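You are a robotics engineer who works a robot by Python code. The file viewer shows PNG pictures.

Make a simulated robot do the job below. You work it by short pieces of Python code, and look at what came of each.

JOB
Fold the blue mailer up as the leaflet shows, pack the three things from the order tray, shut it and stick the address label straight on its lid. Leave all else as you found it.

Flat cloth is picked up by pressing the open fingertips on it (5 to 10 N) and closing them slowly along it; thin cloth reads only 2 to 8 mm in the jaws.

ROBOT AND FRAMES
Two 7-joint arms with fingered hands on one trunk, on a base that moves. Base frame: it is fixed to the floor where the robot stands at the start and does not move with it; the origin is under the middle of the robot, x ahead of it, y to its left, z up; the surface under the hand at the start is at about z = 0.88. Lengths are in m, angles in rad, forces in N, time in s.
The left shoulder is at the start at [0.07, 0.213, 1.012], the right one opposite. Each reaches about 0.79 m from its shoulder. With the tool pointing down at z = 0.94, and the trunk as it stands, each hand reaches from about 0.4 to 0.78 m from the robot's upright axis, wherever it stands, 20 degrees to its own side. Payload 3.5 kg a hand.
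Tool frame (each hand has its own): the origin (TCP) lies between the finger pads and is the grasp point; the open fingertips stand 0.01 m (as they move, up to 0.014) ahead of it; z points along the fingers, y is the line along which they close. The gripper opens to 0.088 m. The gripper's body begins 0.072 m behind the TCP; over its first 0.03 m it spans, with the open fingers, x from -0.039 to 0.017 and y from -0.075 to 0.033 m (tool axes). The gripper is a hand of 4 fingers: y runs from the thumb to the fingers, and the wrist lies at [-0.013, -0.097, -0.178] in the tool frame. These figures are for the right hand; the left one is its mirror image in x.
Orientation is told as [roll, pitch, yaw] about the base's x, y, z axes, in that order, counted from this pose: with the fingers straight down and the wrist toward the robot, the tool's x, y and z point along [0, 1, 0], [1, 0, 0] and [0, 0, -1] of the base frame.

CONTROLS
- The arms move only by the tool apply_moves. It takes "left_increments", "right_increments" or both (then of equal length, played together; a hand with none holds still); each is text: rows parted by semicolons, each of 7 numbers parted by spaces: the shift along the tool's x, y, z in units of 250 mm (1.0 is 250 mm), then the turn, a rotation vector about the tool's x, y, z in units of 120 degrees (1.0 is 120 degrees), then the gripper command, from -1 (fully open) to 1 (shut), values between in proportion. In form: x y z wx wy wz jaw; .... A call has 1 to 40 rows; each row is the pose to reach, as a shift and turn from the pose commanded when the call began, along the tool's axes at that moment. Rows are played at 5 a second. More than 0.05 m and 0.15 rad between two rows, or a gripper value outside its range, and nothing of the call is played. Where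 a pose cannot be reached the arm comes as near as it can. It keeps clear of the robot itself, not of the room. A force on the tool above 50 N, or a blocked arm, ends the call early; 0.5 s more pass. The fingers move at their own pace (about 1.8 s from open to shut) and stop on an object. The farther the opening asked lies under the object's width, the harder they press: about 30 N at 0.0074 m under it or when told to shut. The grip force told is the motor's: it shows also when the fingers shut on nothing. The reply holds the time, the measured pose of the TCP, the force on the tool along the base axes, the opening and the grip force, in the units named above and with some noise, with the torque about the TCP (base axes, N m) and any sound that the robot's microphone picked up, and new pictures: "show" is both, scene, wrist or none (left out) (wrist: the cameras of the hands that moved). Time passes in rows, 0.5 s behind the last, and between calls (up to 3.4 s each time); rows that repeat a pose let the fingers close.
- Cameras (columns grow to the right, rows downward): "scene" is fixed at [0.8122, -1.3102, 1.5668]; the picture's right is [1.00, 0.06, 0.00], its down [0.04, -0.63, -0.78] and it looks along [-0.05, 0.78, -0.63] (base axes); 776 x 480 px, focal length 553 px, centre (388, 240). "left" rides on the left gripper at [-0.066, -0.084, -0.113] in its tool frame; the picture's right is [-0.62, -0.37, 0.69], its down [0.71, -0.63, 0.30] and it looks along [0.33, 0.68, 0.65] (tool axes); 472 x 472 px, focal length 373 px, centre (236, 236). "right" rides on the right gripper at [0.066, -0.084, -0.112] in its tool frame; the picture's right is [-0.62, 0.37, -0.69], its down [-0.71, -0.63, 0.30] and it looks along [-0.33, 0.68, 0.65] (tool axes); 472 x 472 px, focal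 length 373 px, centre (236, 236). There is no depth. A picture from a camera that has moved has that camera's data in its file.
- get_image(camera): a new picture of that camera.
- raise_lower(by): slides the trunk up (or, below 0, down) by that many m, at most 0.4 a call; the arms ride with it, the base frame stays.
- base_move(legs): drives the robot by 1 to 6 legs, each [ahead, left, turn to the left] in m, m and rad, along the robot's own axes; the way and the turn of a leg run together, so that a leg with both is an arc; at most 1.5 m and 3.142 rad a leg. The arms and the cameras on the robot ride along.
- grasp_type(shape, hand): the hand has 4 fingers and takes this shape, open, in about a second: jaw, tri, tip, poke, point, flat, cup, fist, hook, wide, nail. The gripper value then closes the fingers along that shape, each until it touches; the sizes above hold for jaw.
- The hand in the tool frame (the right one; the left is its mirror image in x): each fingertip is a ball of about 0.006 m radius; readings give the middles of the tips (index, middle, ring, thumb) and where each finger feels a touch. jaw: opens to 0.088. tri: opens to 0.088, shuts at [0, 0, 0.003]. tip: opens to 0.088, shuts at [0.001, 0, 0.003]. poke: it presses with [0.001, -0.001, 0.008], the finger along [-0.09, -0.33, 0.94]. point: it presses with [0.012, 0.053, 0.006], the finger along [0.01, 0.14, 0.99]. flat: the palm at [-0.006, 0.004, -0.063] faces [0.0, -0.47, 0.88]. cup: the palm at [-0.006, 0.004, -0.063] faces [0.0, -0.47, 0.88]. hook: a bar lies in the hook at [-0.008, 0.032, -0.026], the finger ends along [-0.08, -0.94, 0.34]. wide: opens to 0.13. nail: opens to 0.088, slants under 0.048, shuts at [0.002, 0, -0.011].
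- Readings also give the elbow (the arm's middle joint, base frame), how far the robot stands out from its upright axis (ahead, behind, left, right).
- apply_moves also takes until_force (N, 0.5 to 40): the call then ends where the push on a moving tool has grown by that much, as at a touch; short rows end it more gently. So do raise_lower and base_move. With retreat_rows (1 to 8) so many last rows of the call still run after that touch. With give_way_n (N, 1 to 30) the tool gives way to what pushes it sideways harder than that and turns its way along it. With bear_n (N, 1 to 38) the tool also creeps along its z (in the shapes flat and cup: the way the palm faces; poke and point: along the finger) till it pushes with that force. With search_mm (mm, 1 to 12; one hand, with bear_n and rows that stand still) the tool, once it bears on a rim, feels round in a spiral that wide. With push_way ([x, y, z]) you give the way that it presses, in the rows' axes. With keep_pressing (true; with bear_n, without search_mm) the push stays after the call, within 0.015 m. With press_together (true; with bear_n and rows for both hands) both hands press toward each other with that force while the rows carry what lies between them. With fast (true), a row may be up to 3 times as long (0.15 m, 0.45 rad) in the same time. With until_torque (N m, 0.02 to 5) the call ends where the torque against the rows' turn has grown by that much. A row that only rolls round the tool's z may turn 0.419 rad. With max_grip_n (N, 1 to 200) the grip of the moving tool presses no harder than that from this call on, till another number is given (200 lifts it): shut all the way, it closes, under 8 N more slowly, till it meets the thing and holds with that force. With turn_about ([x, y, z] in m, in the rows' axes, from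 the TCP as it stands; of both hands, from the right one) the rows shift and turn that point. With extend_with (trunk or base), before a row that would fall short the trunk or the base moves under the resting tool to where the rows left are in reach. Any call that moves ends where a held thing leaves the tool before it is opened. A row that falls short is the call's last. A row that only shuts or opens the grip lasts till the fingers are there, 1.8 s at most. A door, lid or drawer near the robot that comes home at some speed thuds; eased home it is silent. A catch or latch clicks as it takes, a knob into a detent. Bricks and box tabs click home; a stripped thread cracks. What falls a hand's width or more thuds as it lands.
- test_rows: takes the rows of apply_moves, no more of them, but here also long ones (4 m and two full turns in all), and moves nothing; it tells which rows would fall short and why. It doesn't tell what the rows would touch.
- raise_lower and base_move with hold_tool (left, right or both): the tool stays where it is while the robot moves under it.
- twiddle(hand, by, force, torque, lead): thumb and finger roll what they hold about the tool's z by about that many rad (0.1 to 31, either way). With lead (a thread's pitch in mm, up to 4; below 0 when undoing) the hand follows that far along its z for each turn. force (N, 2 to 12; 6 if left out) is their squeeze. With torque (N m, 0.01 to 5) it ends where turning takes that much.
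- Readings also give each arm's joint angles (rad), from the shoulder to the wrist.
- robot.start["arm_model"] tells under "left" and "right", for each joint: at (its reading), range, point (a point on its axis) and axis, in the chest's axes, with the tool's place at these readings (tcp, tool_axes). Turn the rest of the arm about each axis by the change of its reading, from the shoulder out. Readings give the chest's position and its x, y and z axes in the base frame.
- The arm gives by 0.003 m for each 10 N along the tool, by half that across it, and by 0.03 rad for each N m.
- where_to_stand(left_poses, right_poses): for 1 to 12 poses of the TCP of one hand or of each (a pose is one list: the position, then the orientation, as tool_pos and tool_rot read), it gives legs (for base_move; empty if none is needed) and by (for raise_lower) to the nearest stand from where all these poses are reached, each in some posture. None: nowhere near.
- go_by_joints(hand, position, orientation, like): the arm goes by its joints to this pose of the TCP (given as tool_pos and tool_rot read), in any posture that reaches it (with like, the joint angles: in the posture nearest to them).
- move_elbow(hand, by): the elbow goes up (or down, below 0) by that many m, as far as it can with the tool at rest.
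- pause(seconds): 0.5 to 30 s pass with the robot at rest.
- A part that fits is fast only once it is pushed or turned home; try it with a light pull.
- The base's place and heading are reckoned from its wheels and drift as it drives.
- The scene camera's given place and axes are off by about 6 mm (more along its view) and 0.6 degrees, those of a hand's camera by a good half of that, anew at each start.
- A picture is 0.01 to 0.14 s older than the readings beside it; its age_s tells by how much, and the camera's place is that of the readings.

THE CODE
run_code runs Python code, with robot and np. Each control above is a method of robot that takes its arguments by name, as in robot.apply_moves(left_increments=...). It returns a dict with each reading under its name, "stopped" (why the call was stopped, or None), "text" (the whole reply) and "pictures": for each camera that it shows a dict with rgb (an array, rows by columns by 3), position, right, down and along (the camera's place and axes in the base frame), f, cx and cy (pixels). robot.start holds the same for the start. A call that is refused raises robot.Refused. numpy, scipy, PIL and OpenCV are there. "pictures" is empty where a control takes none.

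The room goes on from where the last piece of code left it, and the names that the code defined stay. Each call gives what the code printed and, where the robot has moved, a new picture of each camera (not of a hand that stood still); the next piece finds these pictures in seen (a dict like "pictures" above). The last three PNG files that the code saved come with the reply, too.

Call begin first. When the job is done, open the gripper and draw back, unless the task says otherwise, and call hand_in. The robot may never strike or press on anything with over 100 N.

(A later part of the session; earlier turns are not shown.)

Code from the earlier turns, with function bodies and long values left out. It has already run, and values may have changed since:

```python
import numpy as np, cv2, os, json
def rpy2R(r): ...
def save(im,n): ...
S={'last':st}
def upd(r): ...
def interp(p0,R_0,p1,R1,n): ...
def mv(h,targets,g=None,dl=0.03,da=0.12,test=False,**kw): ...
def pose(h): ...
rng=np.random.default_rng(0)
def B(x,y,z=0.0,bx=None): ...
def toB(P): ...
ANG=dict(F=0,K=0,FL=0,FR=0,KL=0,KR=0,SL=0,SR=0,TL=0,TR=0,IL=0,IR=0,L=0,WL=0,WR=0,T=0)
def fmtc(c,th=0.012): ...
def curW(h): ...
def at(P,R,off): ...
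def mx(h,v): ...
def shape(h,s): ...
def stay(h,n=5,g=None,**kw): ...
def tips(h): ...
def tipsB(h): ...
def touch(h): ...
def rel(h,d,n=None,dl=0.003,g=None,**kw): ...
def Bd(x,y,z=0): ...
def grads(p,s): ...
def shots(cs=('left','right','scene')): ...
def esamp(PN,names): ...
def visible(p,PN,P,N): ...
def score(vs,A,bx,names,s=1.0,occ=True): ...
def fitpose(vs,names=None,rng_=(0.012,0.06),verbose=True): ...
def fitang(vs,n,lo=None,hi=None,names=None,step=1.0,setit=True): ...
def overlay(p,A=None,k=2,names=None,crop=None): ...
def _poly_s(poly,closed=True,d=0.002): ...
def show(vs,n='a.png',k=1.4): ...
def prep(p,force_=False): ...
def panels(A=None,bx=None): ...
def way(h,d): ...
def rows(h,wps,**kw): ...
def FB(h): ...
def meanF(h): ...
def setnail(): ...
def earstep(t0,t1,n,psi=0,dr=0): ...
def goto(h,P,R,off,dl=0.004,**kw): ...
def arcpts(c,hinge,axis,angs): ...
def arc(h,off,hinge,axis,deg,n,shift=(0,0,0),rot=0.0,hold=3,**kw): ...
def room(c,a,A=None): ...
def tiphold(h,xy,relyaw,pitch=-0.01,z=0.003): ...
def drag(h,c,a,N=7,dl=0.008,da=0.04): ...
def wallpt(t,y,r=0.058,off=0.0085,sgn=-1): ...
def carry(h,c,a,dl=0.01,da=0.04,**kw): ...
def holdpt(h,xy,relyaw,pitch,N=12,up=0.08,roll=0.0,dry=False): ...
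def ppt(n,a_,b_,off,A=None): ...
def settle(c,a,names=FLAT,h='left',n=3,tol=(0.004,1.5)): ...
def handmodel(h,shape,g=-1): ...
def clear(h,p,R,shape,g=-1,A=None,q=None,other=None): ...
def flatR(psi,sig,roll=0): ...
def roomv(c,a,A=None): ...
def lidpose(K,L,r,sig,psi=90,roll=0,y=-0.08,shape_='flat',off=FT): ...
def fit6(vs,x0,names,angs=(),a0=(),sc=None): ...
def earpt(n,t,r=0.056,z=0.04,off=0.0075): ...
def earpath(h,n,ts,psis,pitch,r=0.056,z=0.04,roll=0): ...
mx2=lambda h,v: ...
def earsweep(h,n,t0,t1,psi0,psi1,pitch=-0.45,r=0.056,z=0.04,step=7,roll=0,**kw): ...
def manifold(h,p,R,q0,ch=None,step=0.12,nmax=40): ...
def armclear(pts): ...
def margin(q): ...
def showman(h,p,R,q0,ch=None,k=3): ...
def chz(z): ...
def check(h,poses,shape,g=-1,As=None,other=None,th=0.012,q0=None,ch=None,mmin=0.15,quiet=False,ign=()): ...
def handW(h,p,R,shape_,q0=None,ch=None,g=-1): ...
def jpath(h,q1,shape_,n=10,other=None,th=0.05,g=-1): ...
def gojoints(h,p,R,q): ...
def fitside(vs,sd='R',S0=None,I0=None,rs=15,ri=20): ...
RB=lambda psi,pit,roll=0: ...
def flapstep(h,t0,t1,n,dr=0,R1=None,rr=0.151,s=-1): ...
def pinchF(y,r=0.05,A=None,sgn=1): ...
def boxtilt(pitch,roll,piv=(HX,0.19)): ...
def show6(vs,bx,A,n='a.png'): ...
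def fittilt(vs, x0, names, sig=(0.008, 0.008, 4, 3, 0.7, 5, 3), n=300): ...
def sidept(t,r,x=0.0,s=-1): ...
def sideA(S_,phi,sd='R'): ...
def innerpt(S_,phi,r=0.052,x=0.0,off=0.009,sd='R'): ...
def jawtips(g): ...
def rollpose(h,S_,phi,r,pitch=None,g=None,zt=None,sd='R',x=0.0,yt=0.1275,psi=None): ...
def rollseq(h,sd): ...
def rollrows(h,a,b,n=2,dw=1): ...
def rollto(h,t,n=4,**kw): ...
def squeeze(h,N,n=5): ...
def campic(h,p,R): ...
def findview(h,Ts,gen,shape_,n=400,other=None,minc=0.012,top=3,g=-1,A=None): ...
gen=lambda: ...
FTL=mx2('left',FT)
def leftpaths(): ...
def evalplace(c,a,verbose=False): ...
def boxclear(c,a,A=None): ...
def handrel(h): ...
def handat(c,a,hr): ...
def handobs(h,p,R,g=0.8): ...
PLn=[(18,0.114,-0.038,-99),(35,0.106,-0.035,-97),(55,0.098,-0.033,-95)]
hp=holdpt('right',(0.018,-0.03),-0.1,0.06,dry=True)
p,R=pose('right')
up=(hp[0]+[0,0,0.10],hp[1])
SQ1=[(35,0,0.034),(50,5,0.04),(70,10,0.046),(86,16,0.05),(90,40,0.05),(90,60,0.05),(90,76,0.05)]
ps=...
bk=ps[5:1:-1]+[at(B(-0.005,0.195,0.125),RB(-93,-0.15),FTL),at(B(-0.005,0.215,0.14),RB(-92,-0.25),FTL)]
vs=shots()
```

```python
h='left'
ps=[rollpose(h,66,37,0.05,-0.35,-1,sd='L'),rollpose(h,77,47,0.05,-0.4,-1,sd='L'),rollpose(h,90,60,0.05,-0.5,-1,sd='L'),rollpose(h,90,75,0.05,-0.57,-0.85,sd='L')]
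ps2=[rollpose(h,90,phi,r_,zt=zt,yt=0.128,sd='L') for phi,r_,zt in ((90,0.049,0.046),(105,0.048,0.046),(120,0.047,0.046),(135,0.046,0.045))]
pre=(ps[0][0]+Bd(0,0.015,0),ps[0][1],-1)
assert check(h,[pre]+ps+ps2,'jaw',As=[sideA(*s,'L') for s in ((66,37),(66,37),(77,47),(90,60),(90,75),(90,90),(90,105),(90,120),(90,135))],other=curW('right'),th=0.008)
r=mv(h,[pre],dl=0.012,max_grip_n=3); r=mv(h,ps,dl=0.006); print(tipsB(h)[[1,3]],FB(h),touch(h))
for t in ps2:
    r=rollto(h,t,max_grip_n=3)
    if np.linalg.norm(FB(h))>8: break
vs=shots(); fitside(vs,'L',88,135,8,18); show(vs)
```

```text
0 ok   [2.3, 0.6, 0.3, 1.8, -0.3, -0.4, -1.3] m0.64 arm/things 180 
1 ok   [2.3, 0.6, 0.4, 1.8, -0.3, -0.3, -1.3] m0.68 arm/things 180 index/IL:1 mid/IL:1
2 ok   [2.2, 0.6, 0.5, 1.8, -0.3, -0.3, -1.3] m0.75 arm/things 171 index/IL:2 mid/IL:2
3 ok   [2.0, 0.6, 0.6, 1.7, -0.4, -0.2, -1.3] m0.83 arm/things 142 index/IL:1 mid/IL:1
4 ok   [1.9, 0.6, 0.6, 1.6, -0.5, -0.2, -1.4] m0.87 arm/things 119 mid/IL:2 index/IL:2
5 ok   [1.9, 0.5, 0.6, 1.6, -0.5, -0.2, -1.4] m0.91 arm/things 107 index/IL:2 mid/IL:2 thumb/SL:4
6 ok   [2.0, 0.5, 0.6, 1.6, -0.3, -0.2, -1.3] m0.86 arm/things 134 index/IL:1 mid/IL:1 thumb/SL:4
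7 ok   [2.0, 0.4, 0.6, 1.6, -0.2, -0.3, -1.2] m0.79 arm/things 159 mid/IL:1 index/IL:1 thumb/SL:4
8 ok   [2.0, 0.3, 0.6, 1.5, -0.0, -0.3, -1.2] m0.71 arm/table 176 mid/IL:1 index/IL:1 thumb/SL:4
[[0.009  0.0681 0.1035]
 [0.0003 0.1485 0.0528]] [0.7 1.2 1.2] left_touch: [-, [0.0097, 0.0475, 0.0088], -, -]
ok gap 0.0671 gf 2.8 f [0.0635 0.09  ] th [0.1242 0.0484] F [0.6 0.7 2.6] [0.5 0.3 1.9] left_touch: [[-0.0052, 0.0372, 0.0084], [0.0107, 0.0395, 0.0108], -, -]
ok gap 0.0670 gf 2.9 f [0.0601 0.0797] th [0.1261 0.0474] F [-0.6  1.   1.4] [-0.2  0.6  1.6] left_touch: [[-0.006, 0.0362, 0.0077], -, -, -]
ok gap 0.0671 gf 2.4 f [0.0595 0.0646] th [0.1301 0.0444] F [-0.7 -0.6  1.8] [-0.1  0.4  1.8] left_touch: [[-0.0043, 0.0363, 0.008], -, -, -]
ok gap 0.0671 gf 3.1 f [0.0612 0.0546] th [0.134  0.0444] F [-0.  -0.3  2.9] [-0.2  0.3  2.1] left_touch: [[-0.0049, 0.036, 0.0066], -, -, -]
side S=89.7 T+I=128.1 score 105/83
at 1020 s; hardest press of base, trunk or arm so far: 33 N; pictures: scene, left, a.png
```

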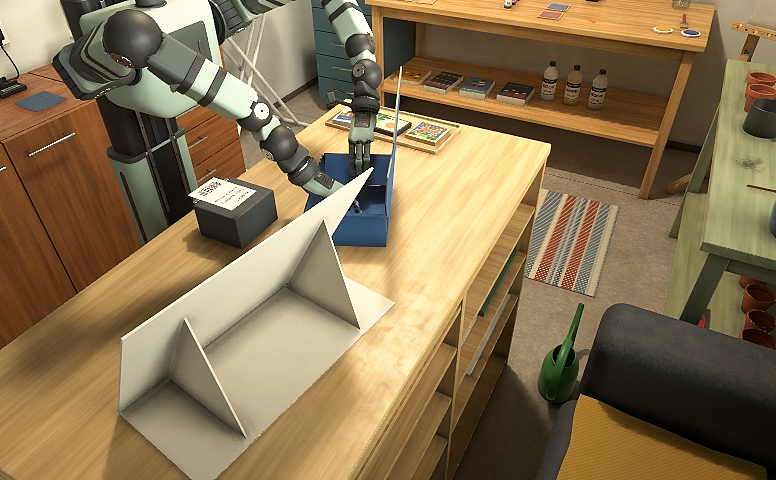

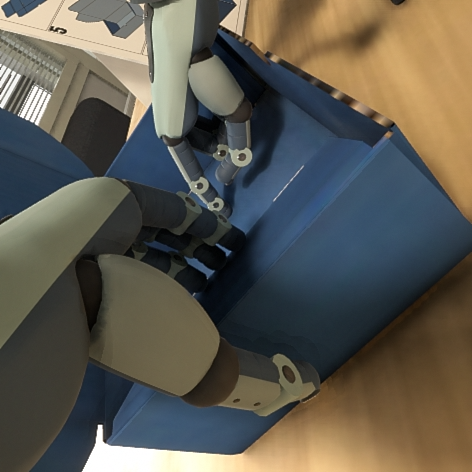

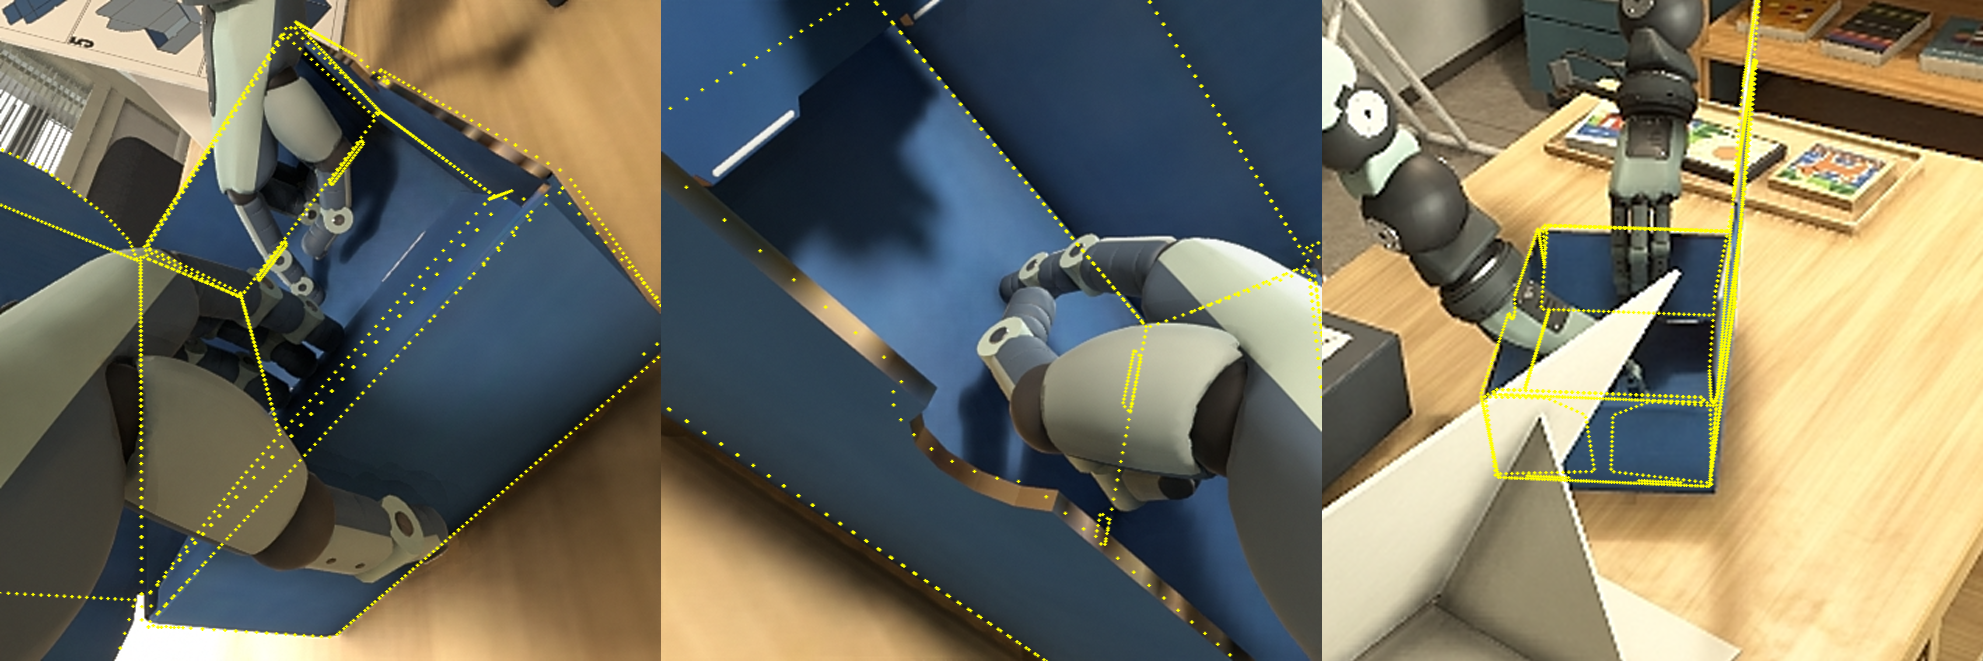

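```python
t=rollpose(h,90,140,0.048,zt=0.044,yt=0.128,sd='L'); r=rollto(h,t,n=2,max_grip_n=6)
for phi,r_ in ((152,0.05),(162,0.052)):
    if np.linalg.norm(FB(h))>8: break
    r=rollto(h,rollpose(h,90,phi,r_,yt=0.1275,sd='L'),max_grip_n=6)
vs=shots(); fitside(vs,'L',89,160,6,15); show(vs)
```

```text
ok gap 0.0420 gf 5.3 f [0.0694 0.0468] th [0.122  0.0453] F [ 0.6 -0.2  0.5] [-0.1 -1.4  1.2] left_touch: [[-0.0053, 0.0254, 0.0058], [0.0103, 0.0271, 0.0088], [0.0222, 0.0226, 0.0034], [0.0007, -0.0183, 0.0033]]
ok gap 0.0323 gf 1.4 f [0.0796 0.0375] th [0.1235 0.0374] F [ 0.4 -0.7  2.1] [ 0.5 -0.3  2.6] left_touch: [[-0.0052, 0.0197, 0.0059], [0.009, 0.02, 0.0063], -, [-0.0002, -0.0147, 0.0019]]
ok gap 0.0295 gf 2.1 f [0.0848 0.0308] th [0.1231 0.0311] F [-0.5 -0.6  1.5] [-0.8  0.3  2.9] left_touch: [[-0.0055, 0.0172, 0.0051], [0.0088, 0.0162, 0.0051], -, [0.0, -0.0116, 0.0023]]
side S=89.2 T+I=167.8 score 82/76
at 1028 s; hardest press of base, trunk or arm so far: 33 N; pictures: scene, left, a.png
```

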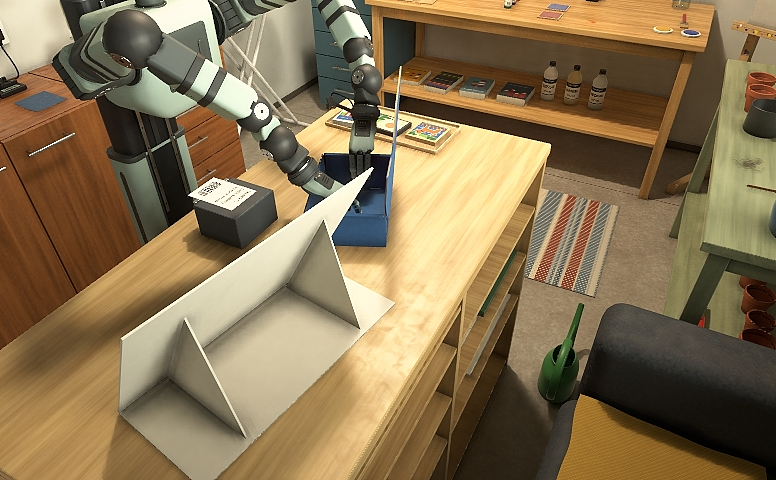

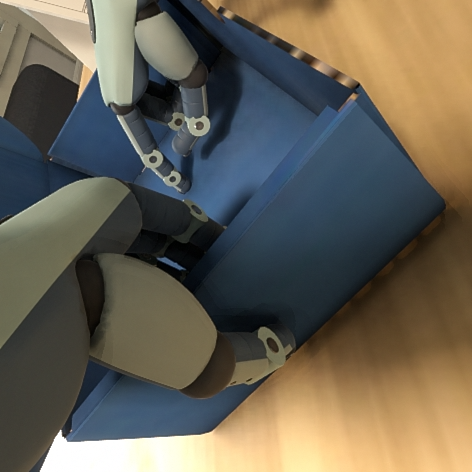

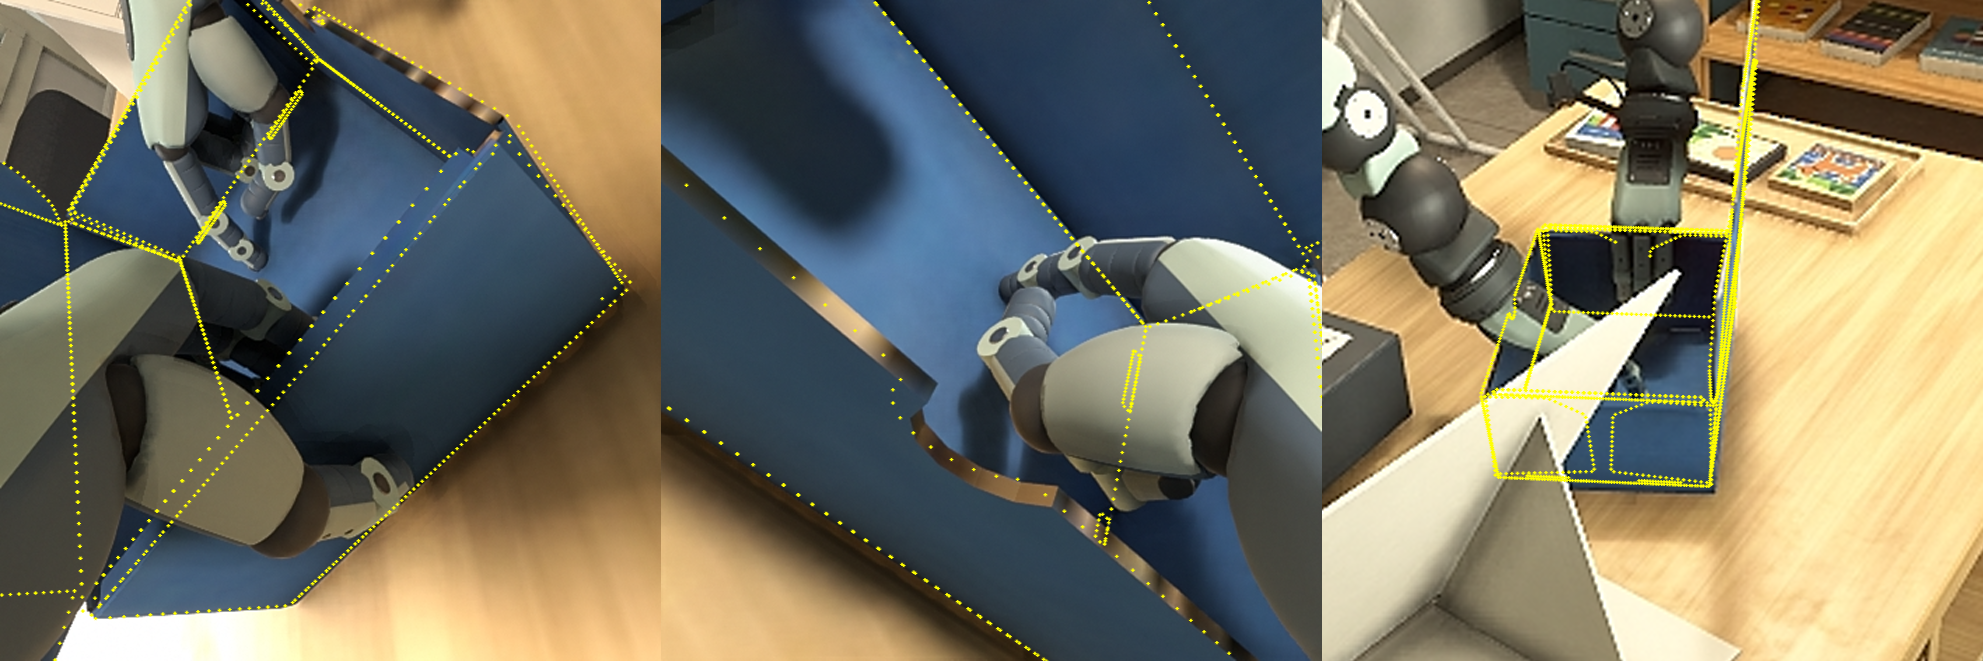

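```python
r=squeeze(h,7,3)
r=rel('right',[0,0,0.10],dl=0.015)
r=stay(h,3,0.25,max_grip_n=3); print(r['left_finger_gap'],FB(h),tipsB(h)[[1,3]])
r=mv(h,[(B(0,0.1045,0.0185),RB(-90,0))],dl=0.003); r=stay(h,3); print(r['stopped'],r['left_finger_gap'],meanF(h),tipsB(h)[[1,3]])
for N in (8,20,200):
    r=squeeze(h,N,4)
    if 'click' in r['text'] and r['left_finger_gap']<0.013: break
ANG.update(sideA(90,180,'L')); vs=shots(); fitpose(vs,['floor','SR','F','K','L','T','WL','WR','SL'],rng_=(0.008,0.04)); show(vs)
```

```text
7 gap 0.0246 gf 7.1 f [0.0881 0.0292] th [0.1215 0.0298] F [-1.5  1.4  0.3] left_touch: [[-0.0057, 0.0154, 0.0035], [0.0091, 0.015, 0.0048], -, [-0.0005, -0.0104, 0.0015]]
0.0311 [0.9 0.4 0.2] [[0.0088 0.0856 0.0286]
 [0.0002 0.1282 0.0311]]
None 0.0314 [0.1 1.1 2.3] [[0.0102 0.0831 0.0153]
 [0.001  0.1234 0.0168]]
8 gap 0.0262 gf 7.7 f [0.0846 0.016 ] th [0.122  0.0169] F [-0.4 -0.6  0.3] left_touch: [[-0.0046, 0.0174, 0.005], [0.009, 0.0162, 0.0044], [0.023, 0.0146, 0.0018], [0.0003, -0.0118, 0.0014]]
20 gap 0.0213 gf 20.3 f [0.0872 0.0159] th [0.1181 0.0165] F [-0.5 -0.3 -0.1] left_touch: [[-0.0059, 0.0143, 0.0036], [0.0086, 0.0142, 0.0031], [0.0229, 0.013, 0.0013], [-0.0013, -0.0096, 0.0029]]
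200 gap 0.0137 gf 30.2 f [0.0929 0.0176] th [0.1091 0.0182] F [ 0.6 -0.7 -0.4] left_touch: [[-0.0078, 0.0087, 0.0017], [0.0079, 0.0077, 0.0011], [0.0229, 0.0067, -0.001], [-0.0011, -0.001, -0.0002]]
box [ 0.7557 -0.0598  0.88  ] a=26.57 score 705
at 1039 s; hardest press of base, trunk or arm so far: 33 N; pictures: scene, right, left, a.png
```

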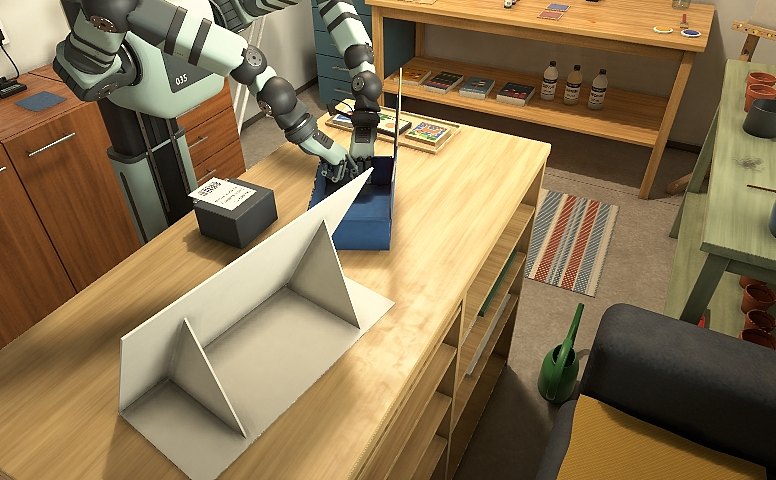

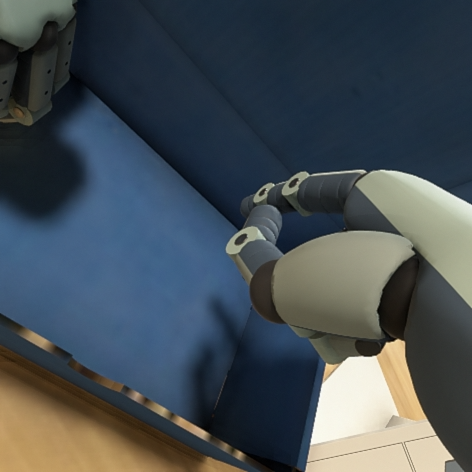

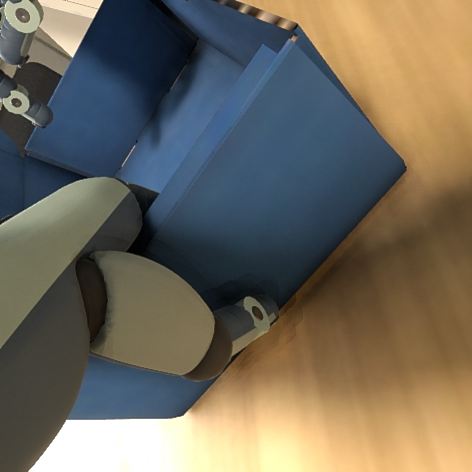

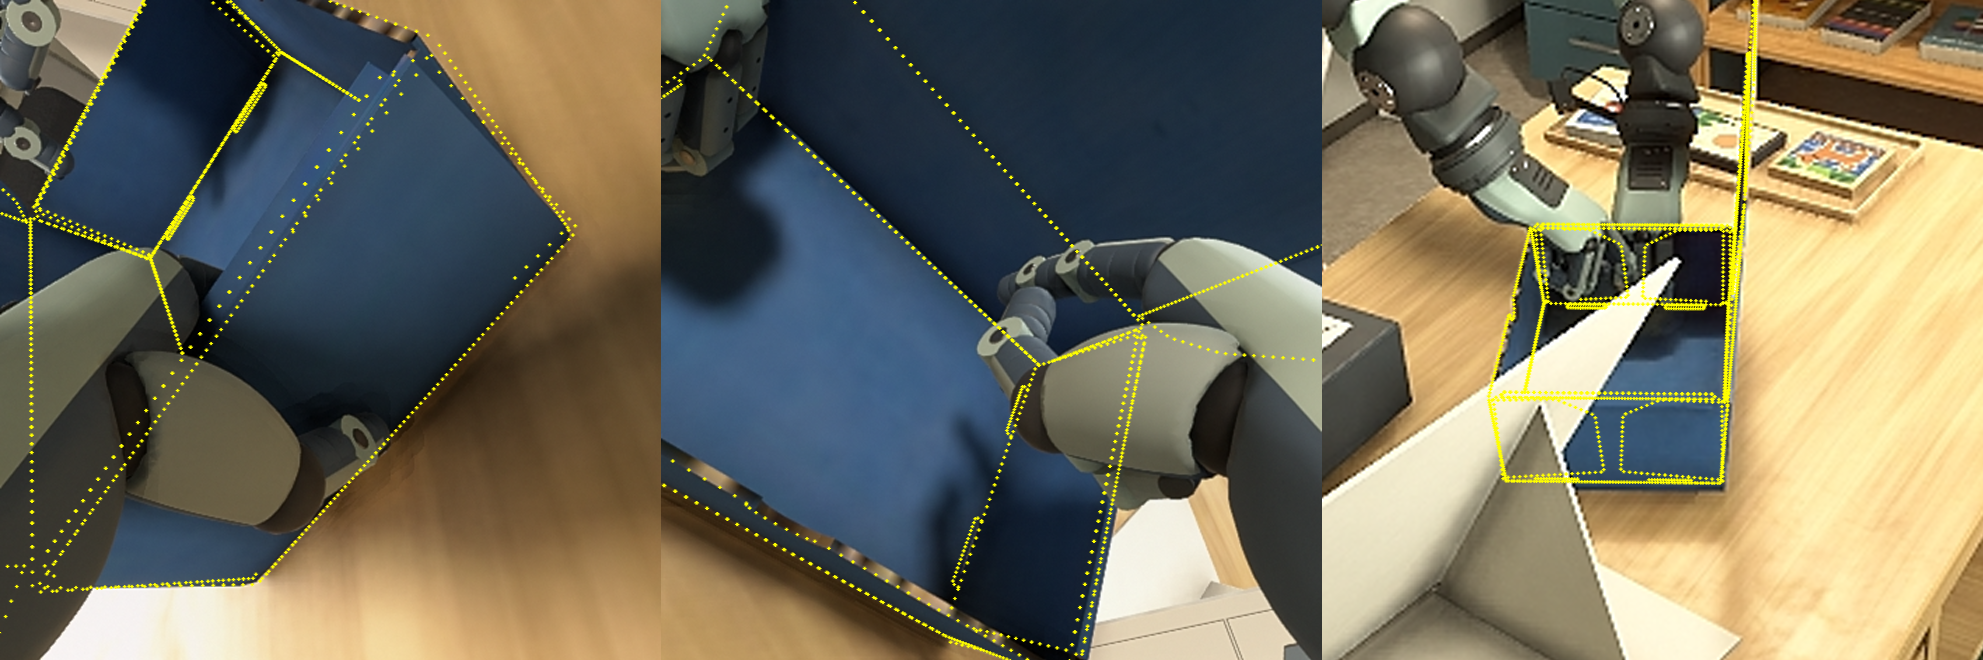

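```python
r=squeeze(h,200,6); print([l for l in r['text'].split('\n') if 'heard' in l])
```

```text
200 gap 0.0128 gf 30.5 f [0.1071 0.0167] th [0.1228 0.0182] F [0.3 0.3 0. ] left_touch: [[-0.0067, 0.0091, 0.0015], [0.0077, 0.0081, 0.0015], [0.0217, 0.0068, -0.0009], [-0.0023, -0.0014, 0.0002]]
[]
at 1041 s; hardest press of base, trunk or arm so far: 33 N; pictures: scene
```

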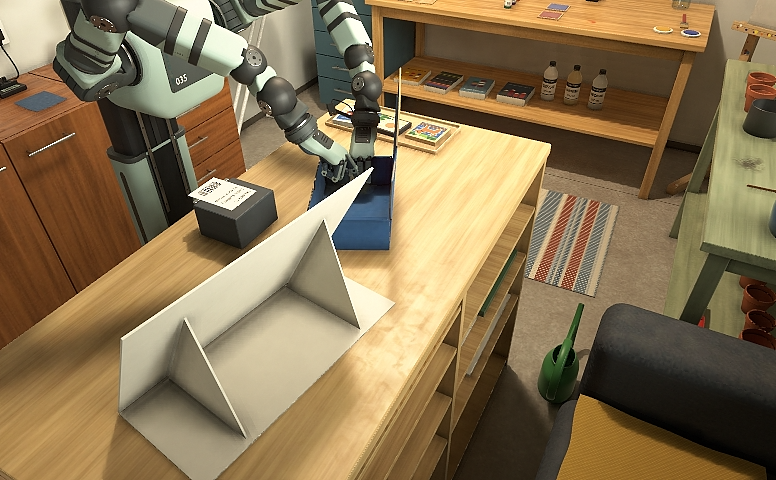

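```python
gen=lambda:(B(rng.uniform(-0.06,0.0),rng.uniform(-0.06,0.02),rng.uniform(0.04,0.14)),RB(rng.uniform(-10,50),rng.uniform(-0.3,0.4),rng.uniform(-0.5,0.5)))
vw=findview('right',[B(0.05,0.105,0.005),B(-0.05,0.105,0.005),B(0.0,0.105,0.06)],gen,'point',n=2500,other=curW('left'),minc=0.018)
p,R=pose('right'); t=(vw[0][1],vw[0][2]); seq=[(t[0]+[0,0,0.03],t[1]),t]
if check('right',interp(p,R,*seq[0],3)+[t],'point',other=curW('left'),th=0.02):
    r=mv('right',seq,dl=0.012)
vs=shots(); show(vs); save(cv2.resize(vs[1]['rgb'],None,fx=3,fy=3,interpolation=cv2.INTER_CUBIC),'b.png')
```

```text
dq 0.39 [-0.045  0.015  0.068] [0.34 0.23 0.39] [[134.0, 128.0], [30.0, 251.0], [89.0, 123.0]] clear 0.035
dq 0.42 [-0.05   0.011  0.116] [0.38 0.21 0.38] [[124.0, 170.0], [40.0, 278.0], [85.0, 176.0]] clear 0.060
dq 0.42 [-0.057  0.009  0.122] [0.34 0.13 0.51] [[139.0, 173.0], [46.0, 260.0], [106.0, 168.0]] clear 0.062
0 ok   [2.3, 0.4, 0.6, 1.6, 0.5, -0.2, -0.5] m0.71 arm/disp 174 
1 ok   [2.2, 0.4, 0.7, 1.6, 0.5, -0.3, -0.5] m0.77 arm/disp 176 
2 ok   [2.1, 0.4, 0.8, 1.5, 0.5, -0.4, -0.5] m0.83 arm/disp 175 
3 ok   [2.1, 0.4, 0.8, 1.5, 0.5, -0.4, -0.6] m0.84 arm/disp 147
at 1043 s; hardest press of base, trunk or arm so far: 33 N; pictures: scene, right, a.png, b.png
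```

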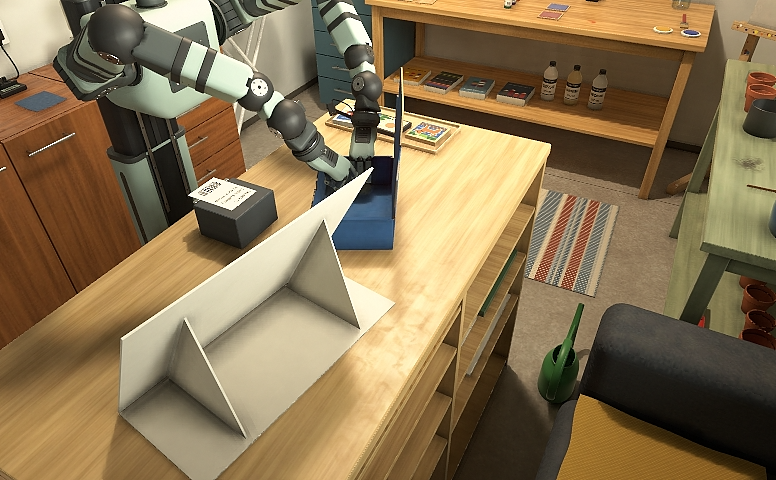

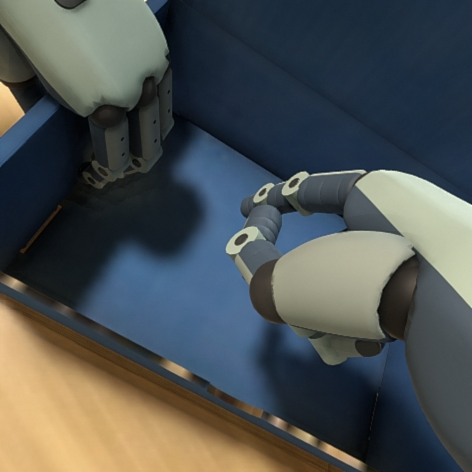

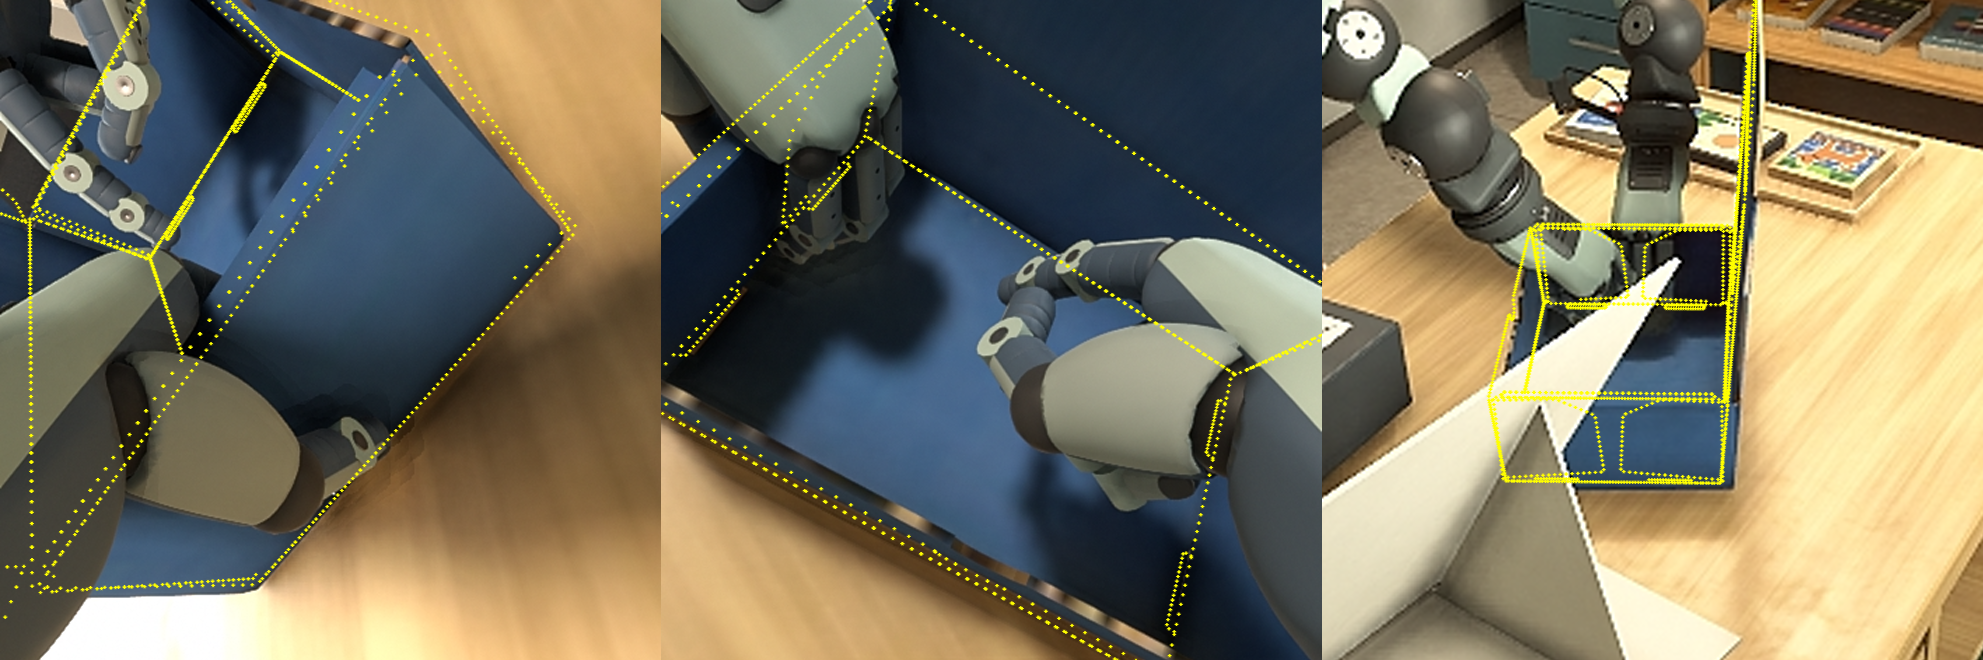

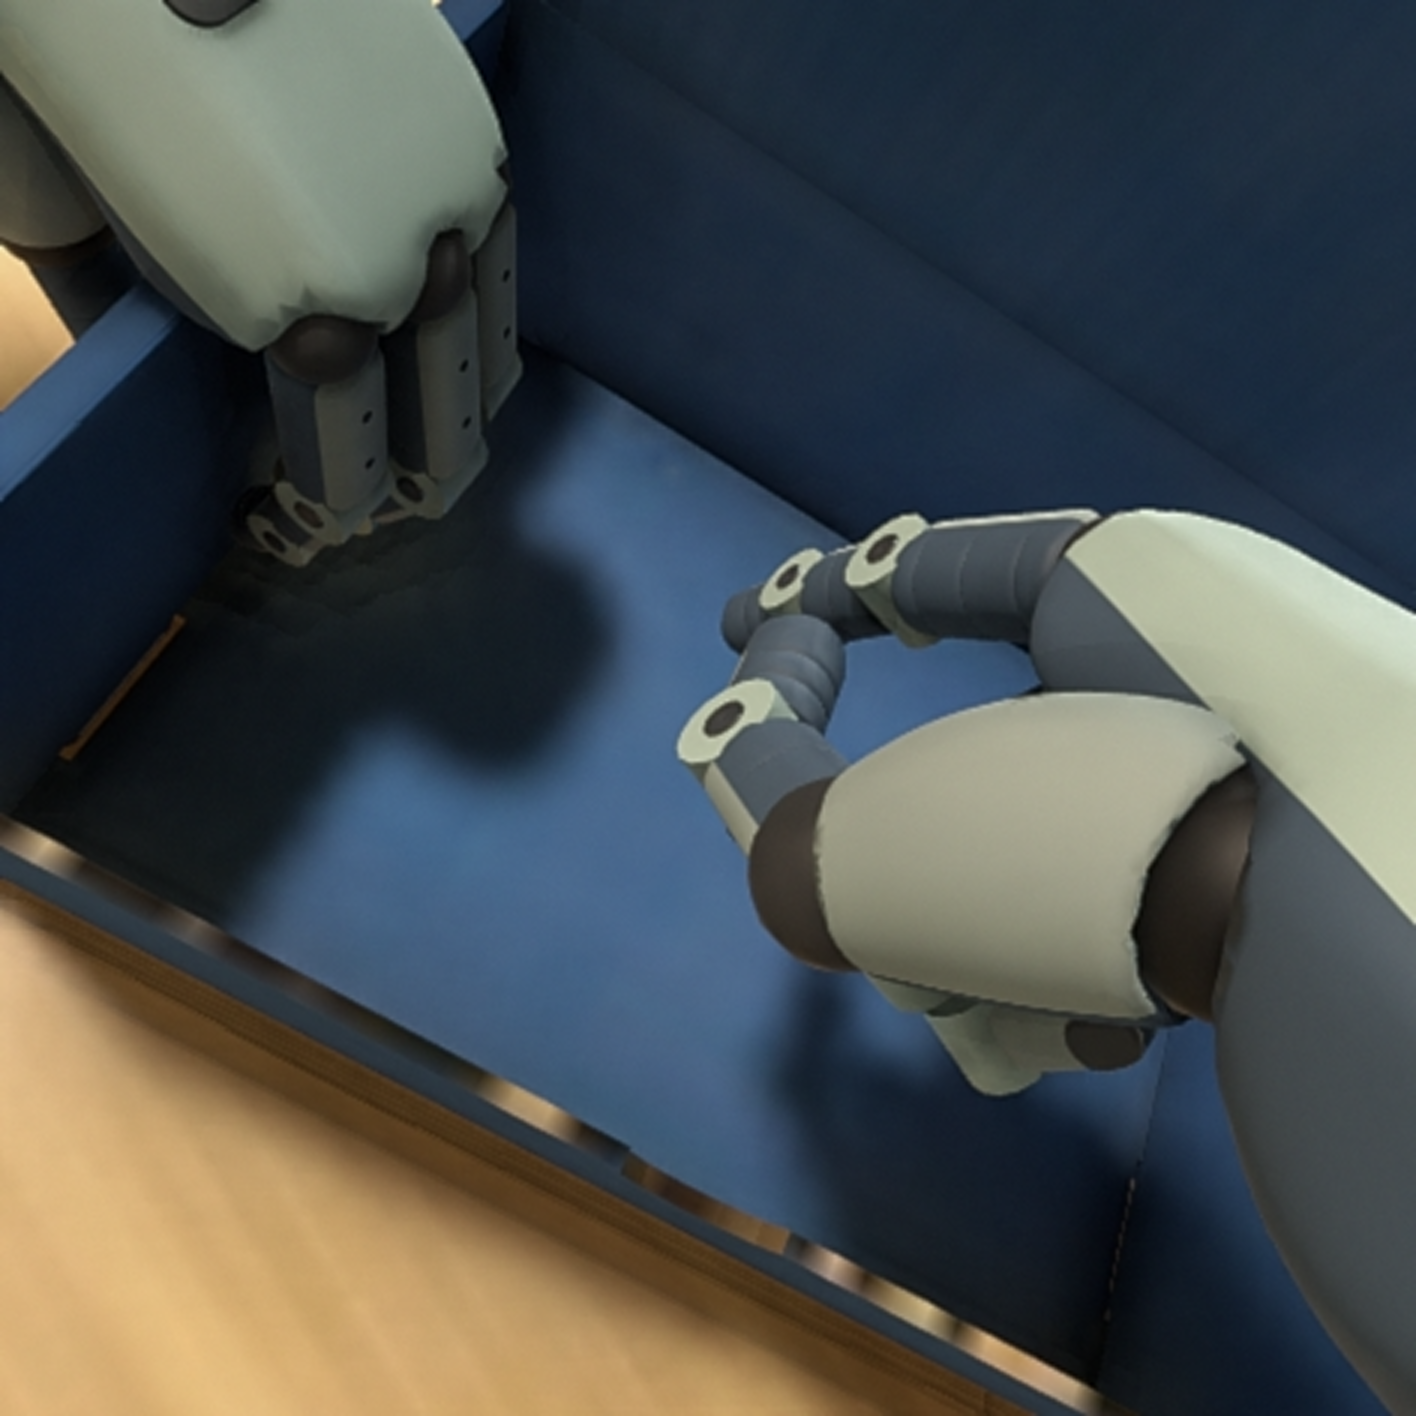

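```python
print([l for l in S['last']['text'].split('\n') if 'heard' in l or 'gap' in l or 'left_touch' in l])
_upd=upd
def upd(r):
    for l in r['text'].split('\n'):
        if l.startswith('heard') or 'leant' in l: print('   >>',l)
    return _upd(r)
for N in (15,6): r=squeeze(h,N,3)
r=stay(h,5,0.3,max_grip_n=200); print(r['left_finger_gap'],tipsB(h)[[1,3]],touch(h))
vs=shots(); fitpose(vs,['floor','SR','F','K','L','T','WL','WR','SL'],rng_=(0.008,0.06)); show(vs); save(cv2.resize(vs[1]['rgb'][60:330,0:270],None,fx=4,fy=4,interpolation=cv2.INTER_CUBIC),'b.png')
```

```text
['left_finger_gap: 0.0123', 'left_touch: [[-0.0041, 0.008, 0.0016], [0.009, 0.0073, 0.0023], [0.0226, 0.0055, -0.0014], [-0.0013, -0.0014, -0.0006]]', 'right_finger_gap: 0.0']
15 gap 0.0126 gf 15.9 f [0.1066 0.0152] th [0.1247 0.0178] F [ 0.8 -0.3  0. ] left_touch: [[-0.0054, 0.0084, 0.0014], [0.0083, 0.0069, 0.0018], [0.0224, 0.0056, -0.0007], [-0.0002, -0.0028, 0.0013]]
6 gap 0.0105 gf 6.3 f [0.107  0.0151] th [0.1248 0.0158] F [-0.4  0.   0.1] left_touch: [[-0.0046, 0.0064, 0.0031], [0.0088, 0.006, 0.003], -, [-0.0002, -0.0018, 0.0019]]
   >> heard: click, click
0.0308 [[0.0119 0.0963 0.0151]
 [0.0055 0.1397 0.0156]] None
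box [ 0.758  -0.0564  0.88  ] a=27.26 score 639
at 1047 s; hardest press of base, trunk or arm so far: 33 N; pictures: scene, left, a.png, b.png
```

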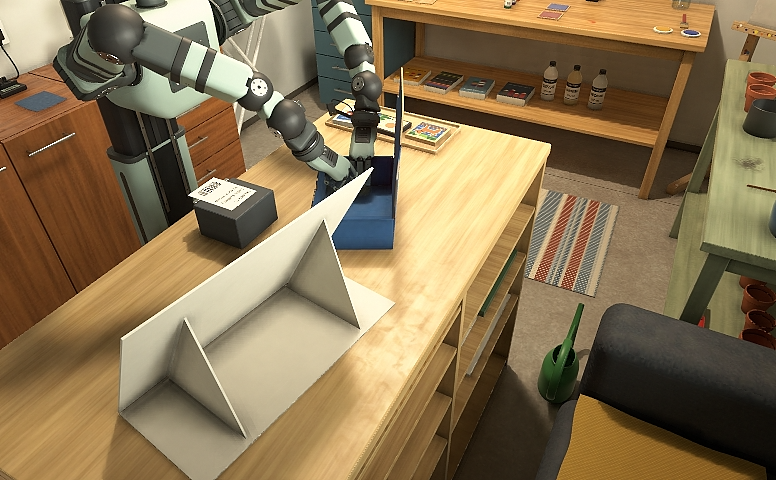

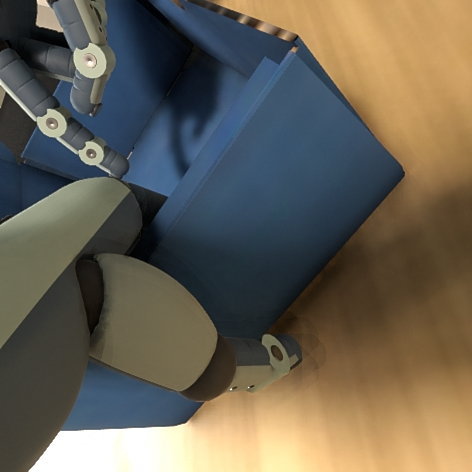

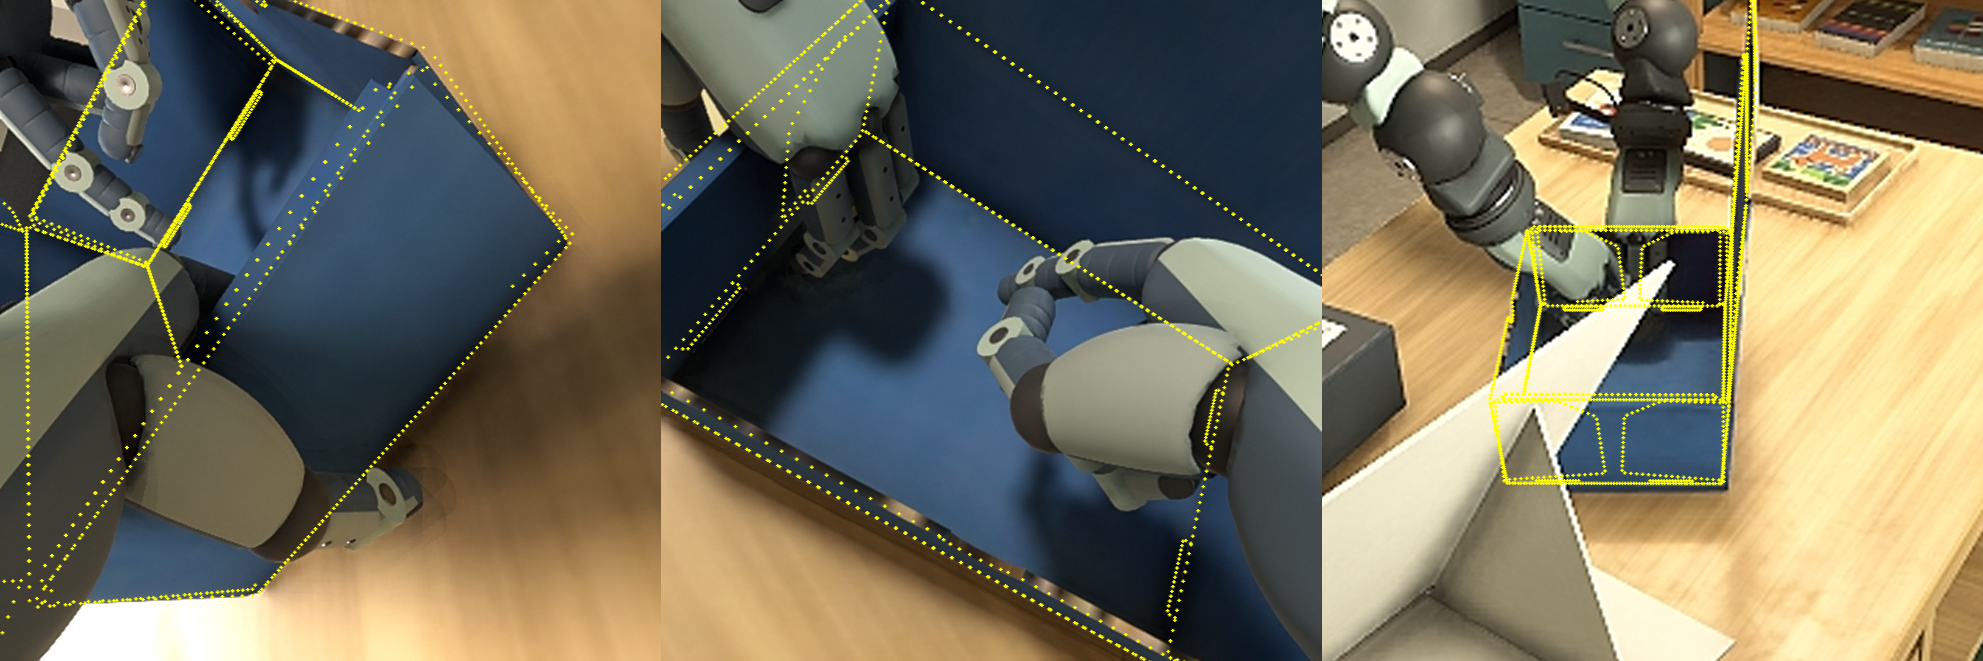

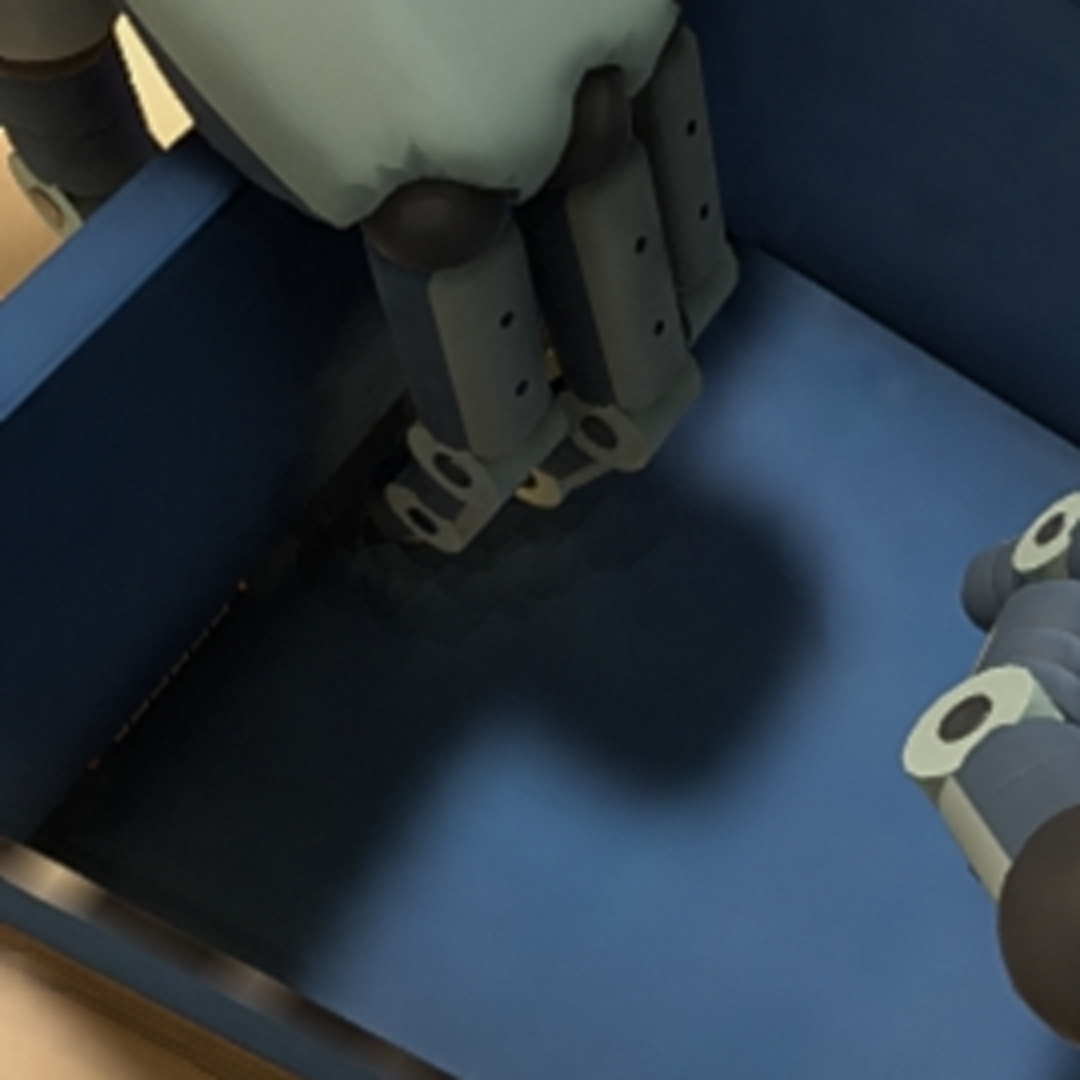

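```python
p,R=pose('right'); tR=(np.array([0.62,-0.12,1.04]),rpy2R([0,0,0.3]))
seq=[(p+[0,0,0.05],R)]+interp(p+[0,0,0.05],R,*tR,3)
assert check('right',seq,'point',other=curW('left'),th=0.02,quiet=True); mv('right',[seq[0],tR],dl=0.02)
p,R=pose('left'); u1=(p+[0,0,0.09],R); v1=(np.array([0.70,0.29,1.03]),rpy2R([0,0.1,-0.6]))
assert check('left',[u1+(0.3,)]+[t+(0.3,) for t in interp(*u1,*v1,4)],'jaw',th=0.02)
mv('left',[u1],dl=0.012); mv('left',[v1],dl=0.025); stay('left',4,1.0)
vs=shots(); fitpose(vs,['floor','SR','F','K','L','T','WL','WR','SL'],rng_=(0.006,0.04)); TV=[vs[0]]
# candidate views of the tray
Ts=[[u,v,0.90] for u in (0.48,0.80) for v in (0.27,0.40)]
gen=lambda:(np.array([rng.uniform(0.55,0.8),rng.uniform(0.2,0.45),rng.uniform(0.98,1.15)]),rpy2R([rng.uniform(-0.6,0.6),rng.uniform(-0.1,0.8),rng.uniform(-1.2,0.8)]))
vw=findview('left',Ts,gen,'jaw',n=6000,g=1,top=8,minc=0.04)
```

```text
0 ok   [2.2, 0.2, 0.5, 1.5, -0.0, -0.5, -1.0] m0.59 arm/table 246 
1 ok   [2.3, 0.3, 0.5, 1.6, 0.1, -0.5, -1.0] m0.65 arm/things 243 
2 ok   [2.4, 0.5, 0.5, 1.6, 0.2, -0.5, -1.1] m0.59 arm/things 246 mid/WL:15
3 ok   [2.4, 0.6, 0.5, 1.7, 0.4, -0.5, -1.1] m0.54 arm/things 258 
4 ok   [2.5, 0.7, 0.5, 1.6, 0.5, -0.5, -1.2] m0.50 arm/things 271 
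box [ 0.7605 -0.0581  0.88  ] a=26.80 score 709
dq 1.07 [0.05  0.486 0.23 ] [-0.29  0.74 -0.52] [[431.0, 171.0], [369.0, 299.0], [118.0, 46.0], [72.0, 169.0]] clear 0.187
dq 1.11 [-0.019  0.349  0.149] [0.37 0.55 0.26] [[437.0, 356.0], [312.0, 417.0], [141.0, 48.0], [95.0, 164.0]] clear 0.113
dq 1.14 [0.008 0.349 0.187] [0.13 0.7  0.36] [[384.0, 357.0], [260.0, 402.0], [176.0, 30.0], [81.0, 127.0]] clear 0.149
dq 1.19 [0.028 0.354 0.207] [0.17 0.58 0.49] [[419.0, 382.0], [286.0, 405.0], [256.0, 39.0], [153.0, 120.0]] clear 0.165
dq 1.21 [0.036 0.415 0.249] [-0.56  0.77 -0.33] [[350.0, 311.0], [263.0, 403.0], [129.0, 92.0], [34.0, 182.0]] clear 0.201
dq 1.23 [0.009 0.311 0.181] [0.28 0.67 0.37] [[396.0, 378.0], [281.0, 417.0], [165.0, 76.0], [93.0, 170.0]] clear 0.104
dq 1.24 [0.034 0.364 0.232] [-0.52  0.78  0.21] [[284.0, 403.0], [156.0, 443.0], [194.0, 89.0], [63.0, 125.0]] clear 0.184
dq 1.25 [0.061 0.336 0.225] [-0.06  0.7   0.27] [[399.0, 403.0], [279.0, 447.0], [224.0, 108.0], [123.0, 182.0]] clear 0.148
at 1057 s; hardest press of base, trunk or arm so far: 33 N; pictures: scene, right, left
```

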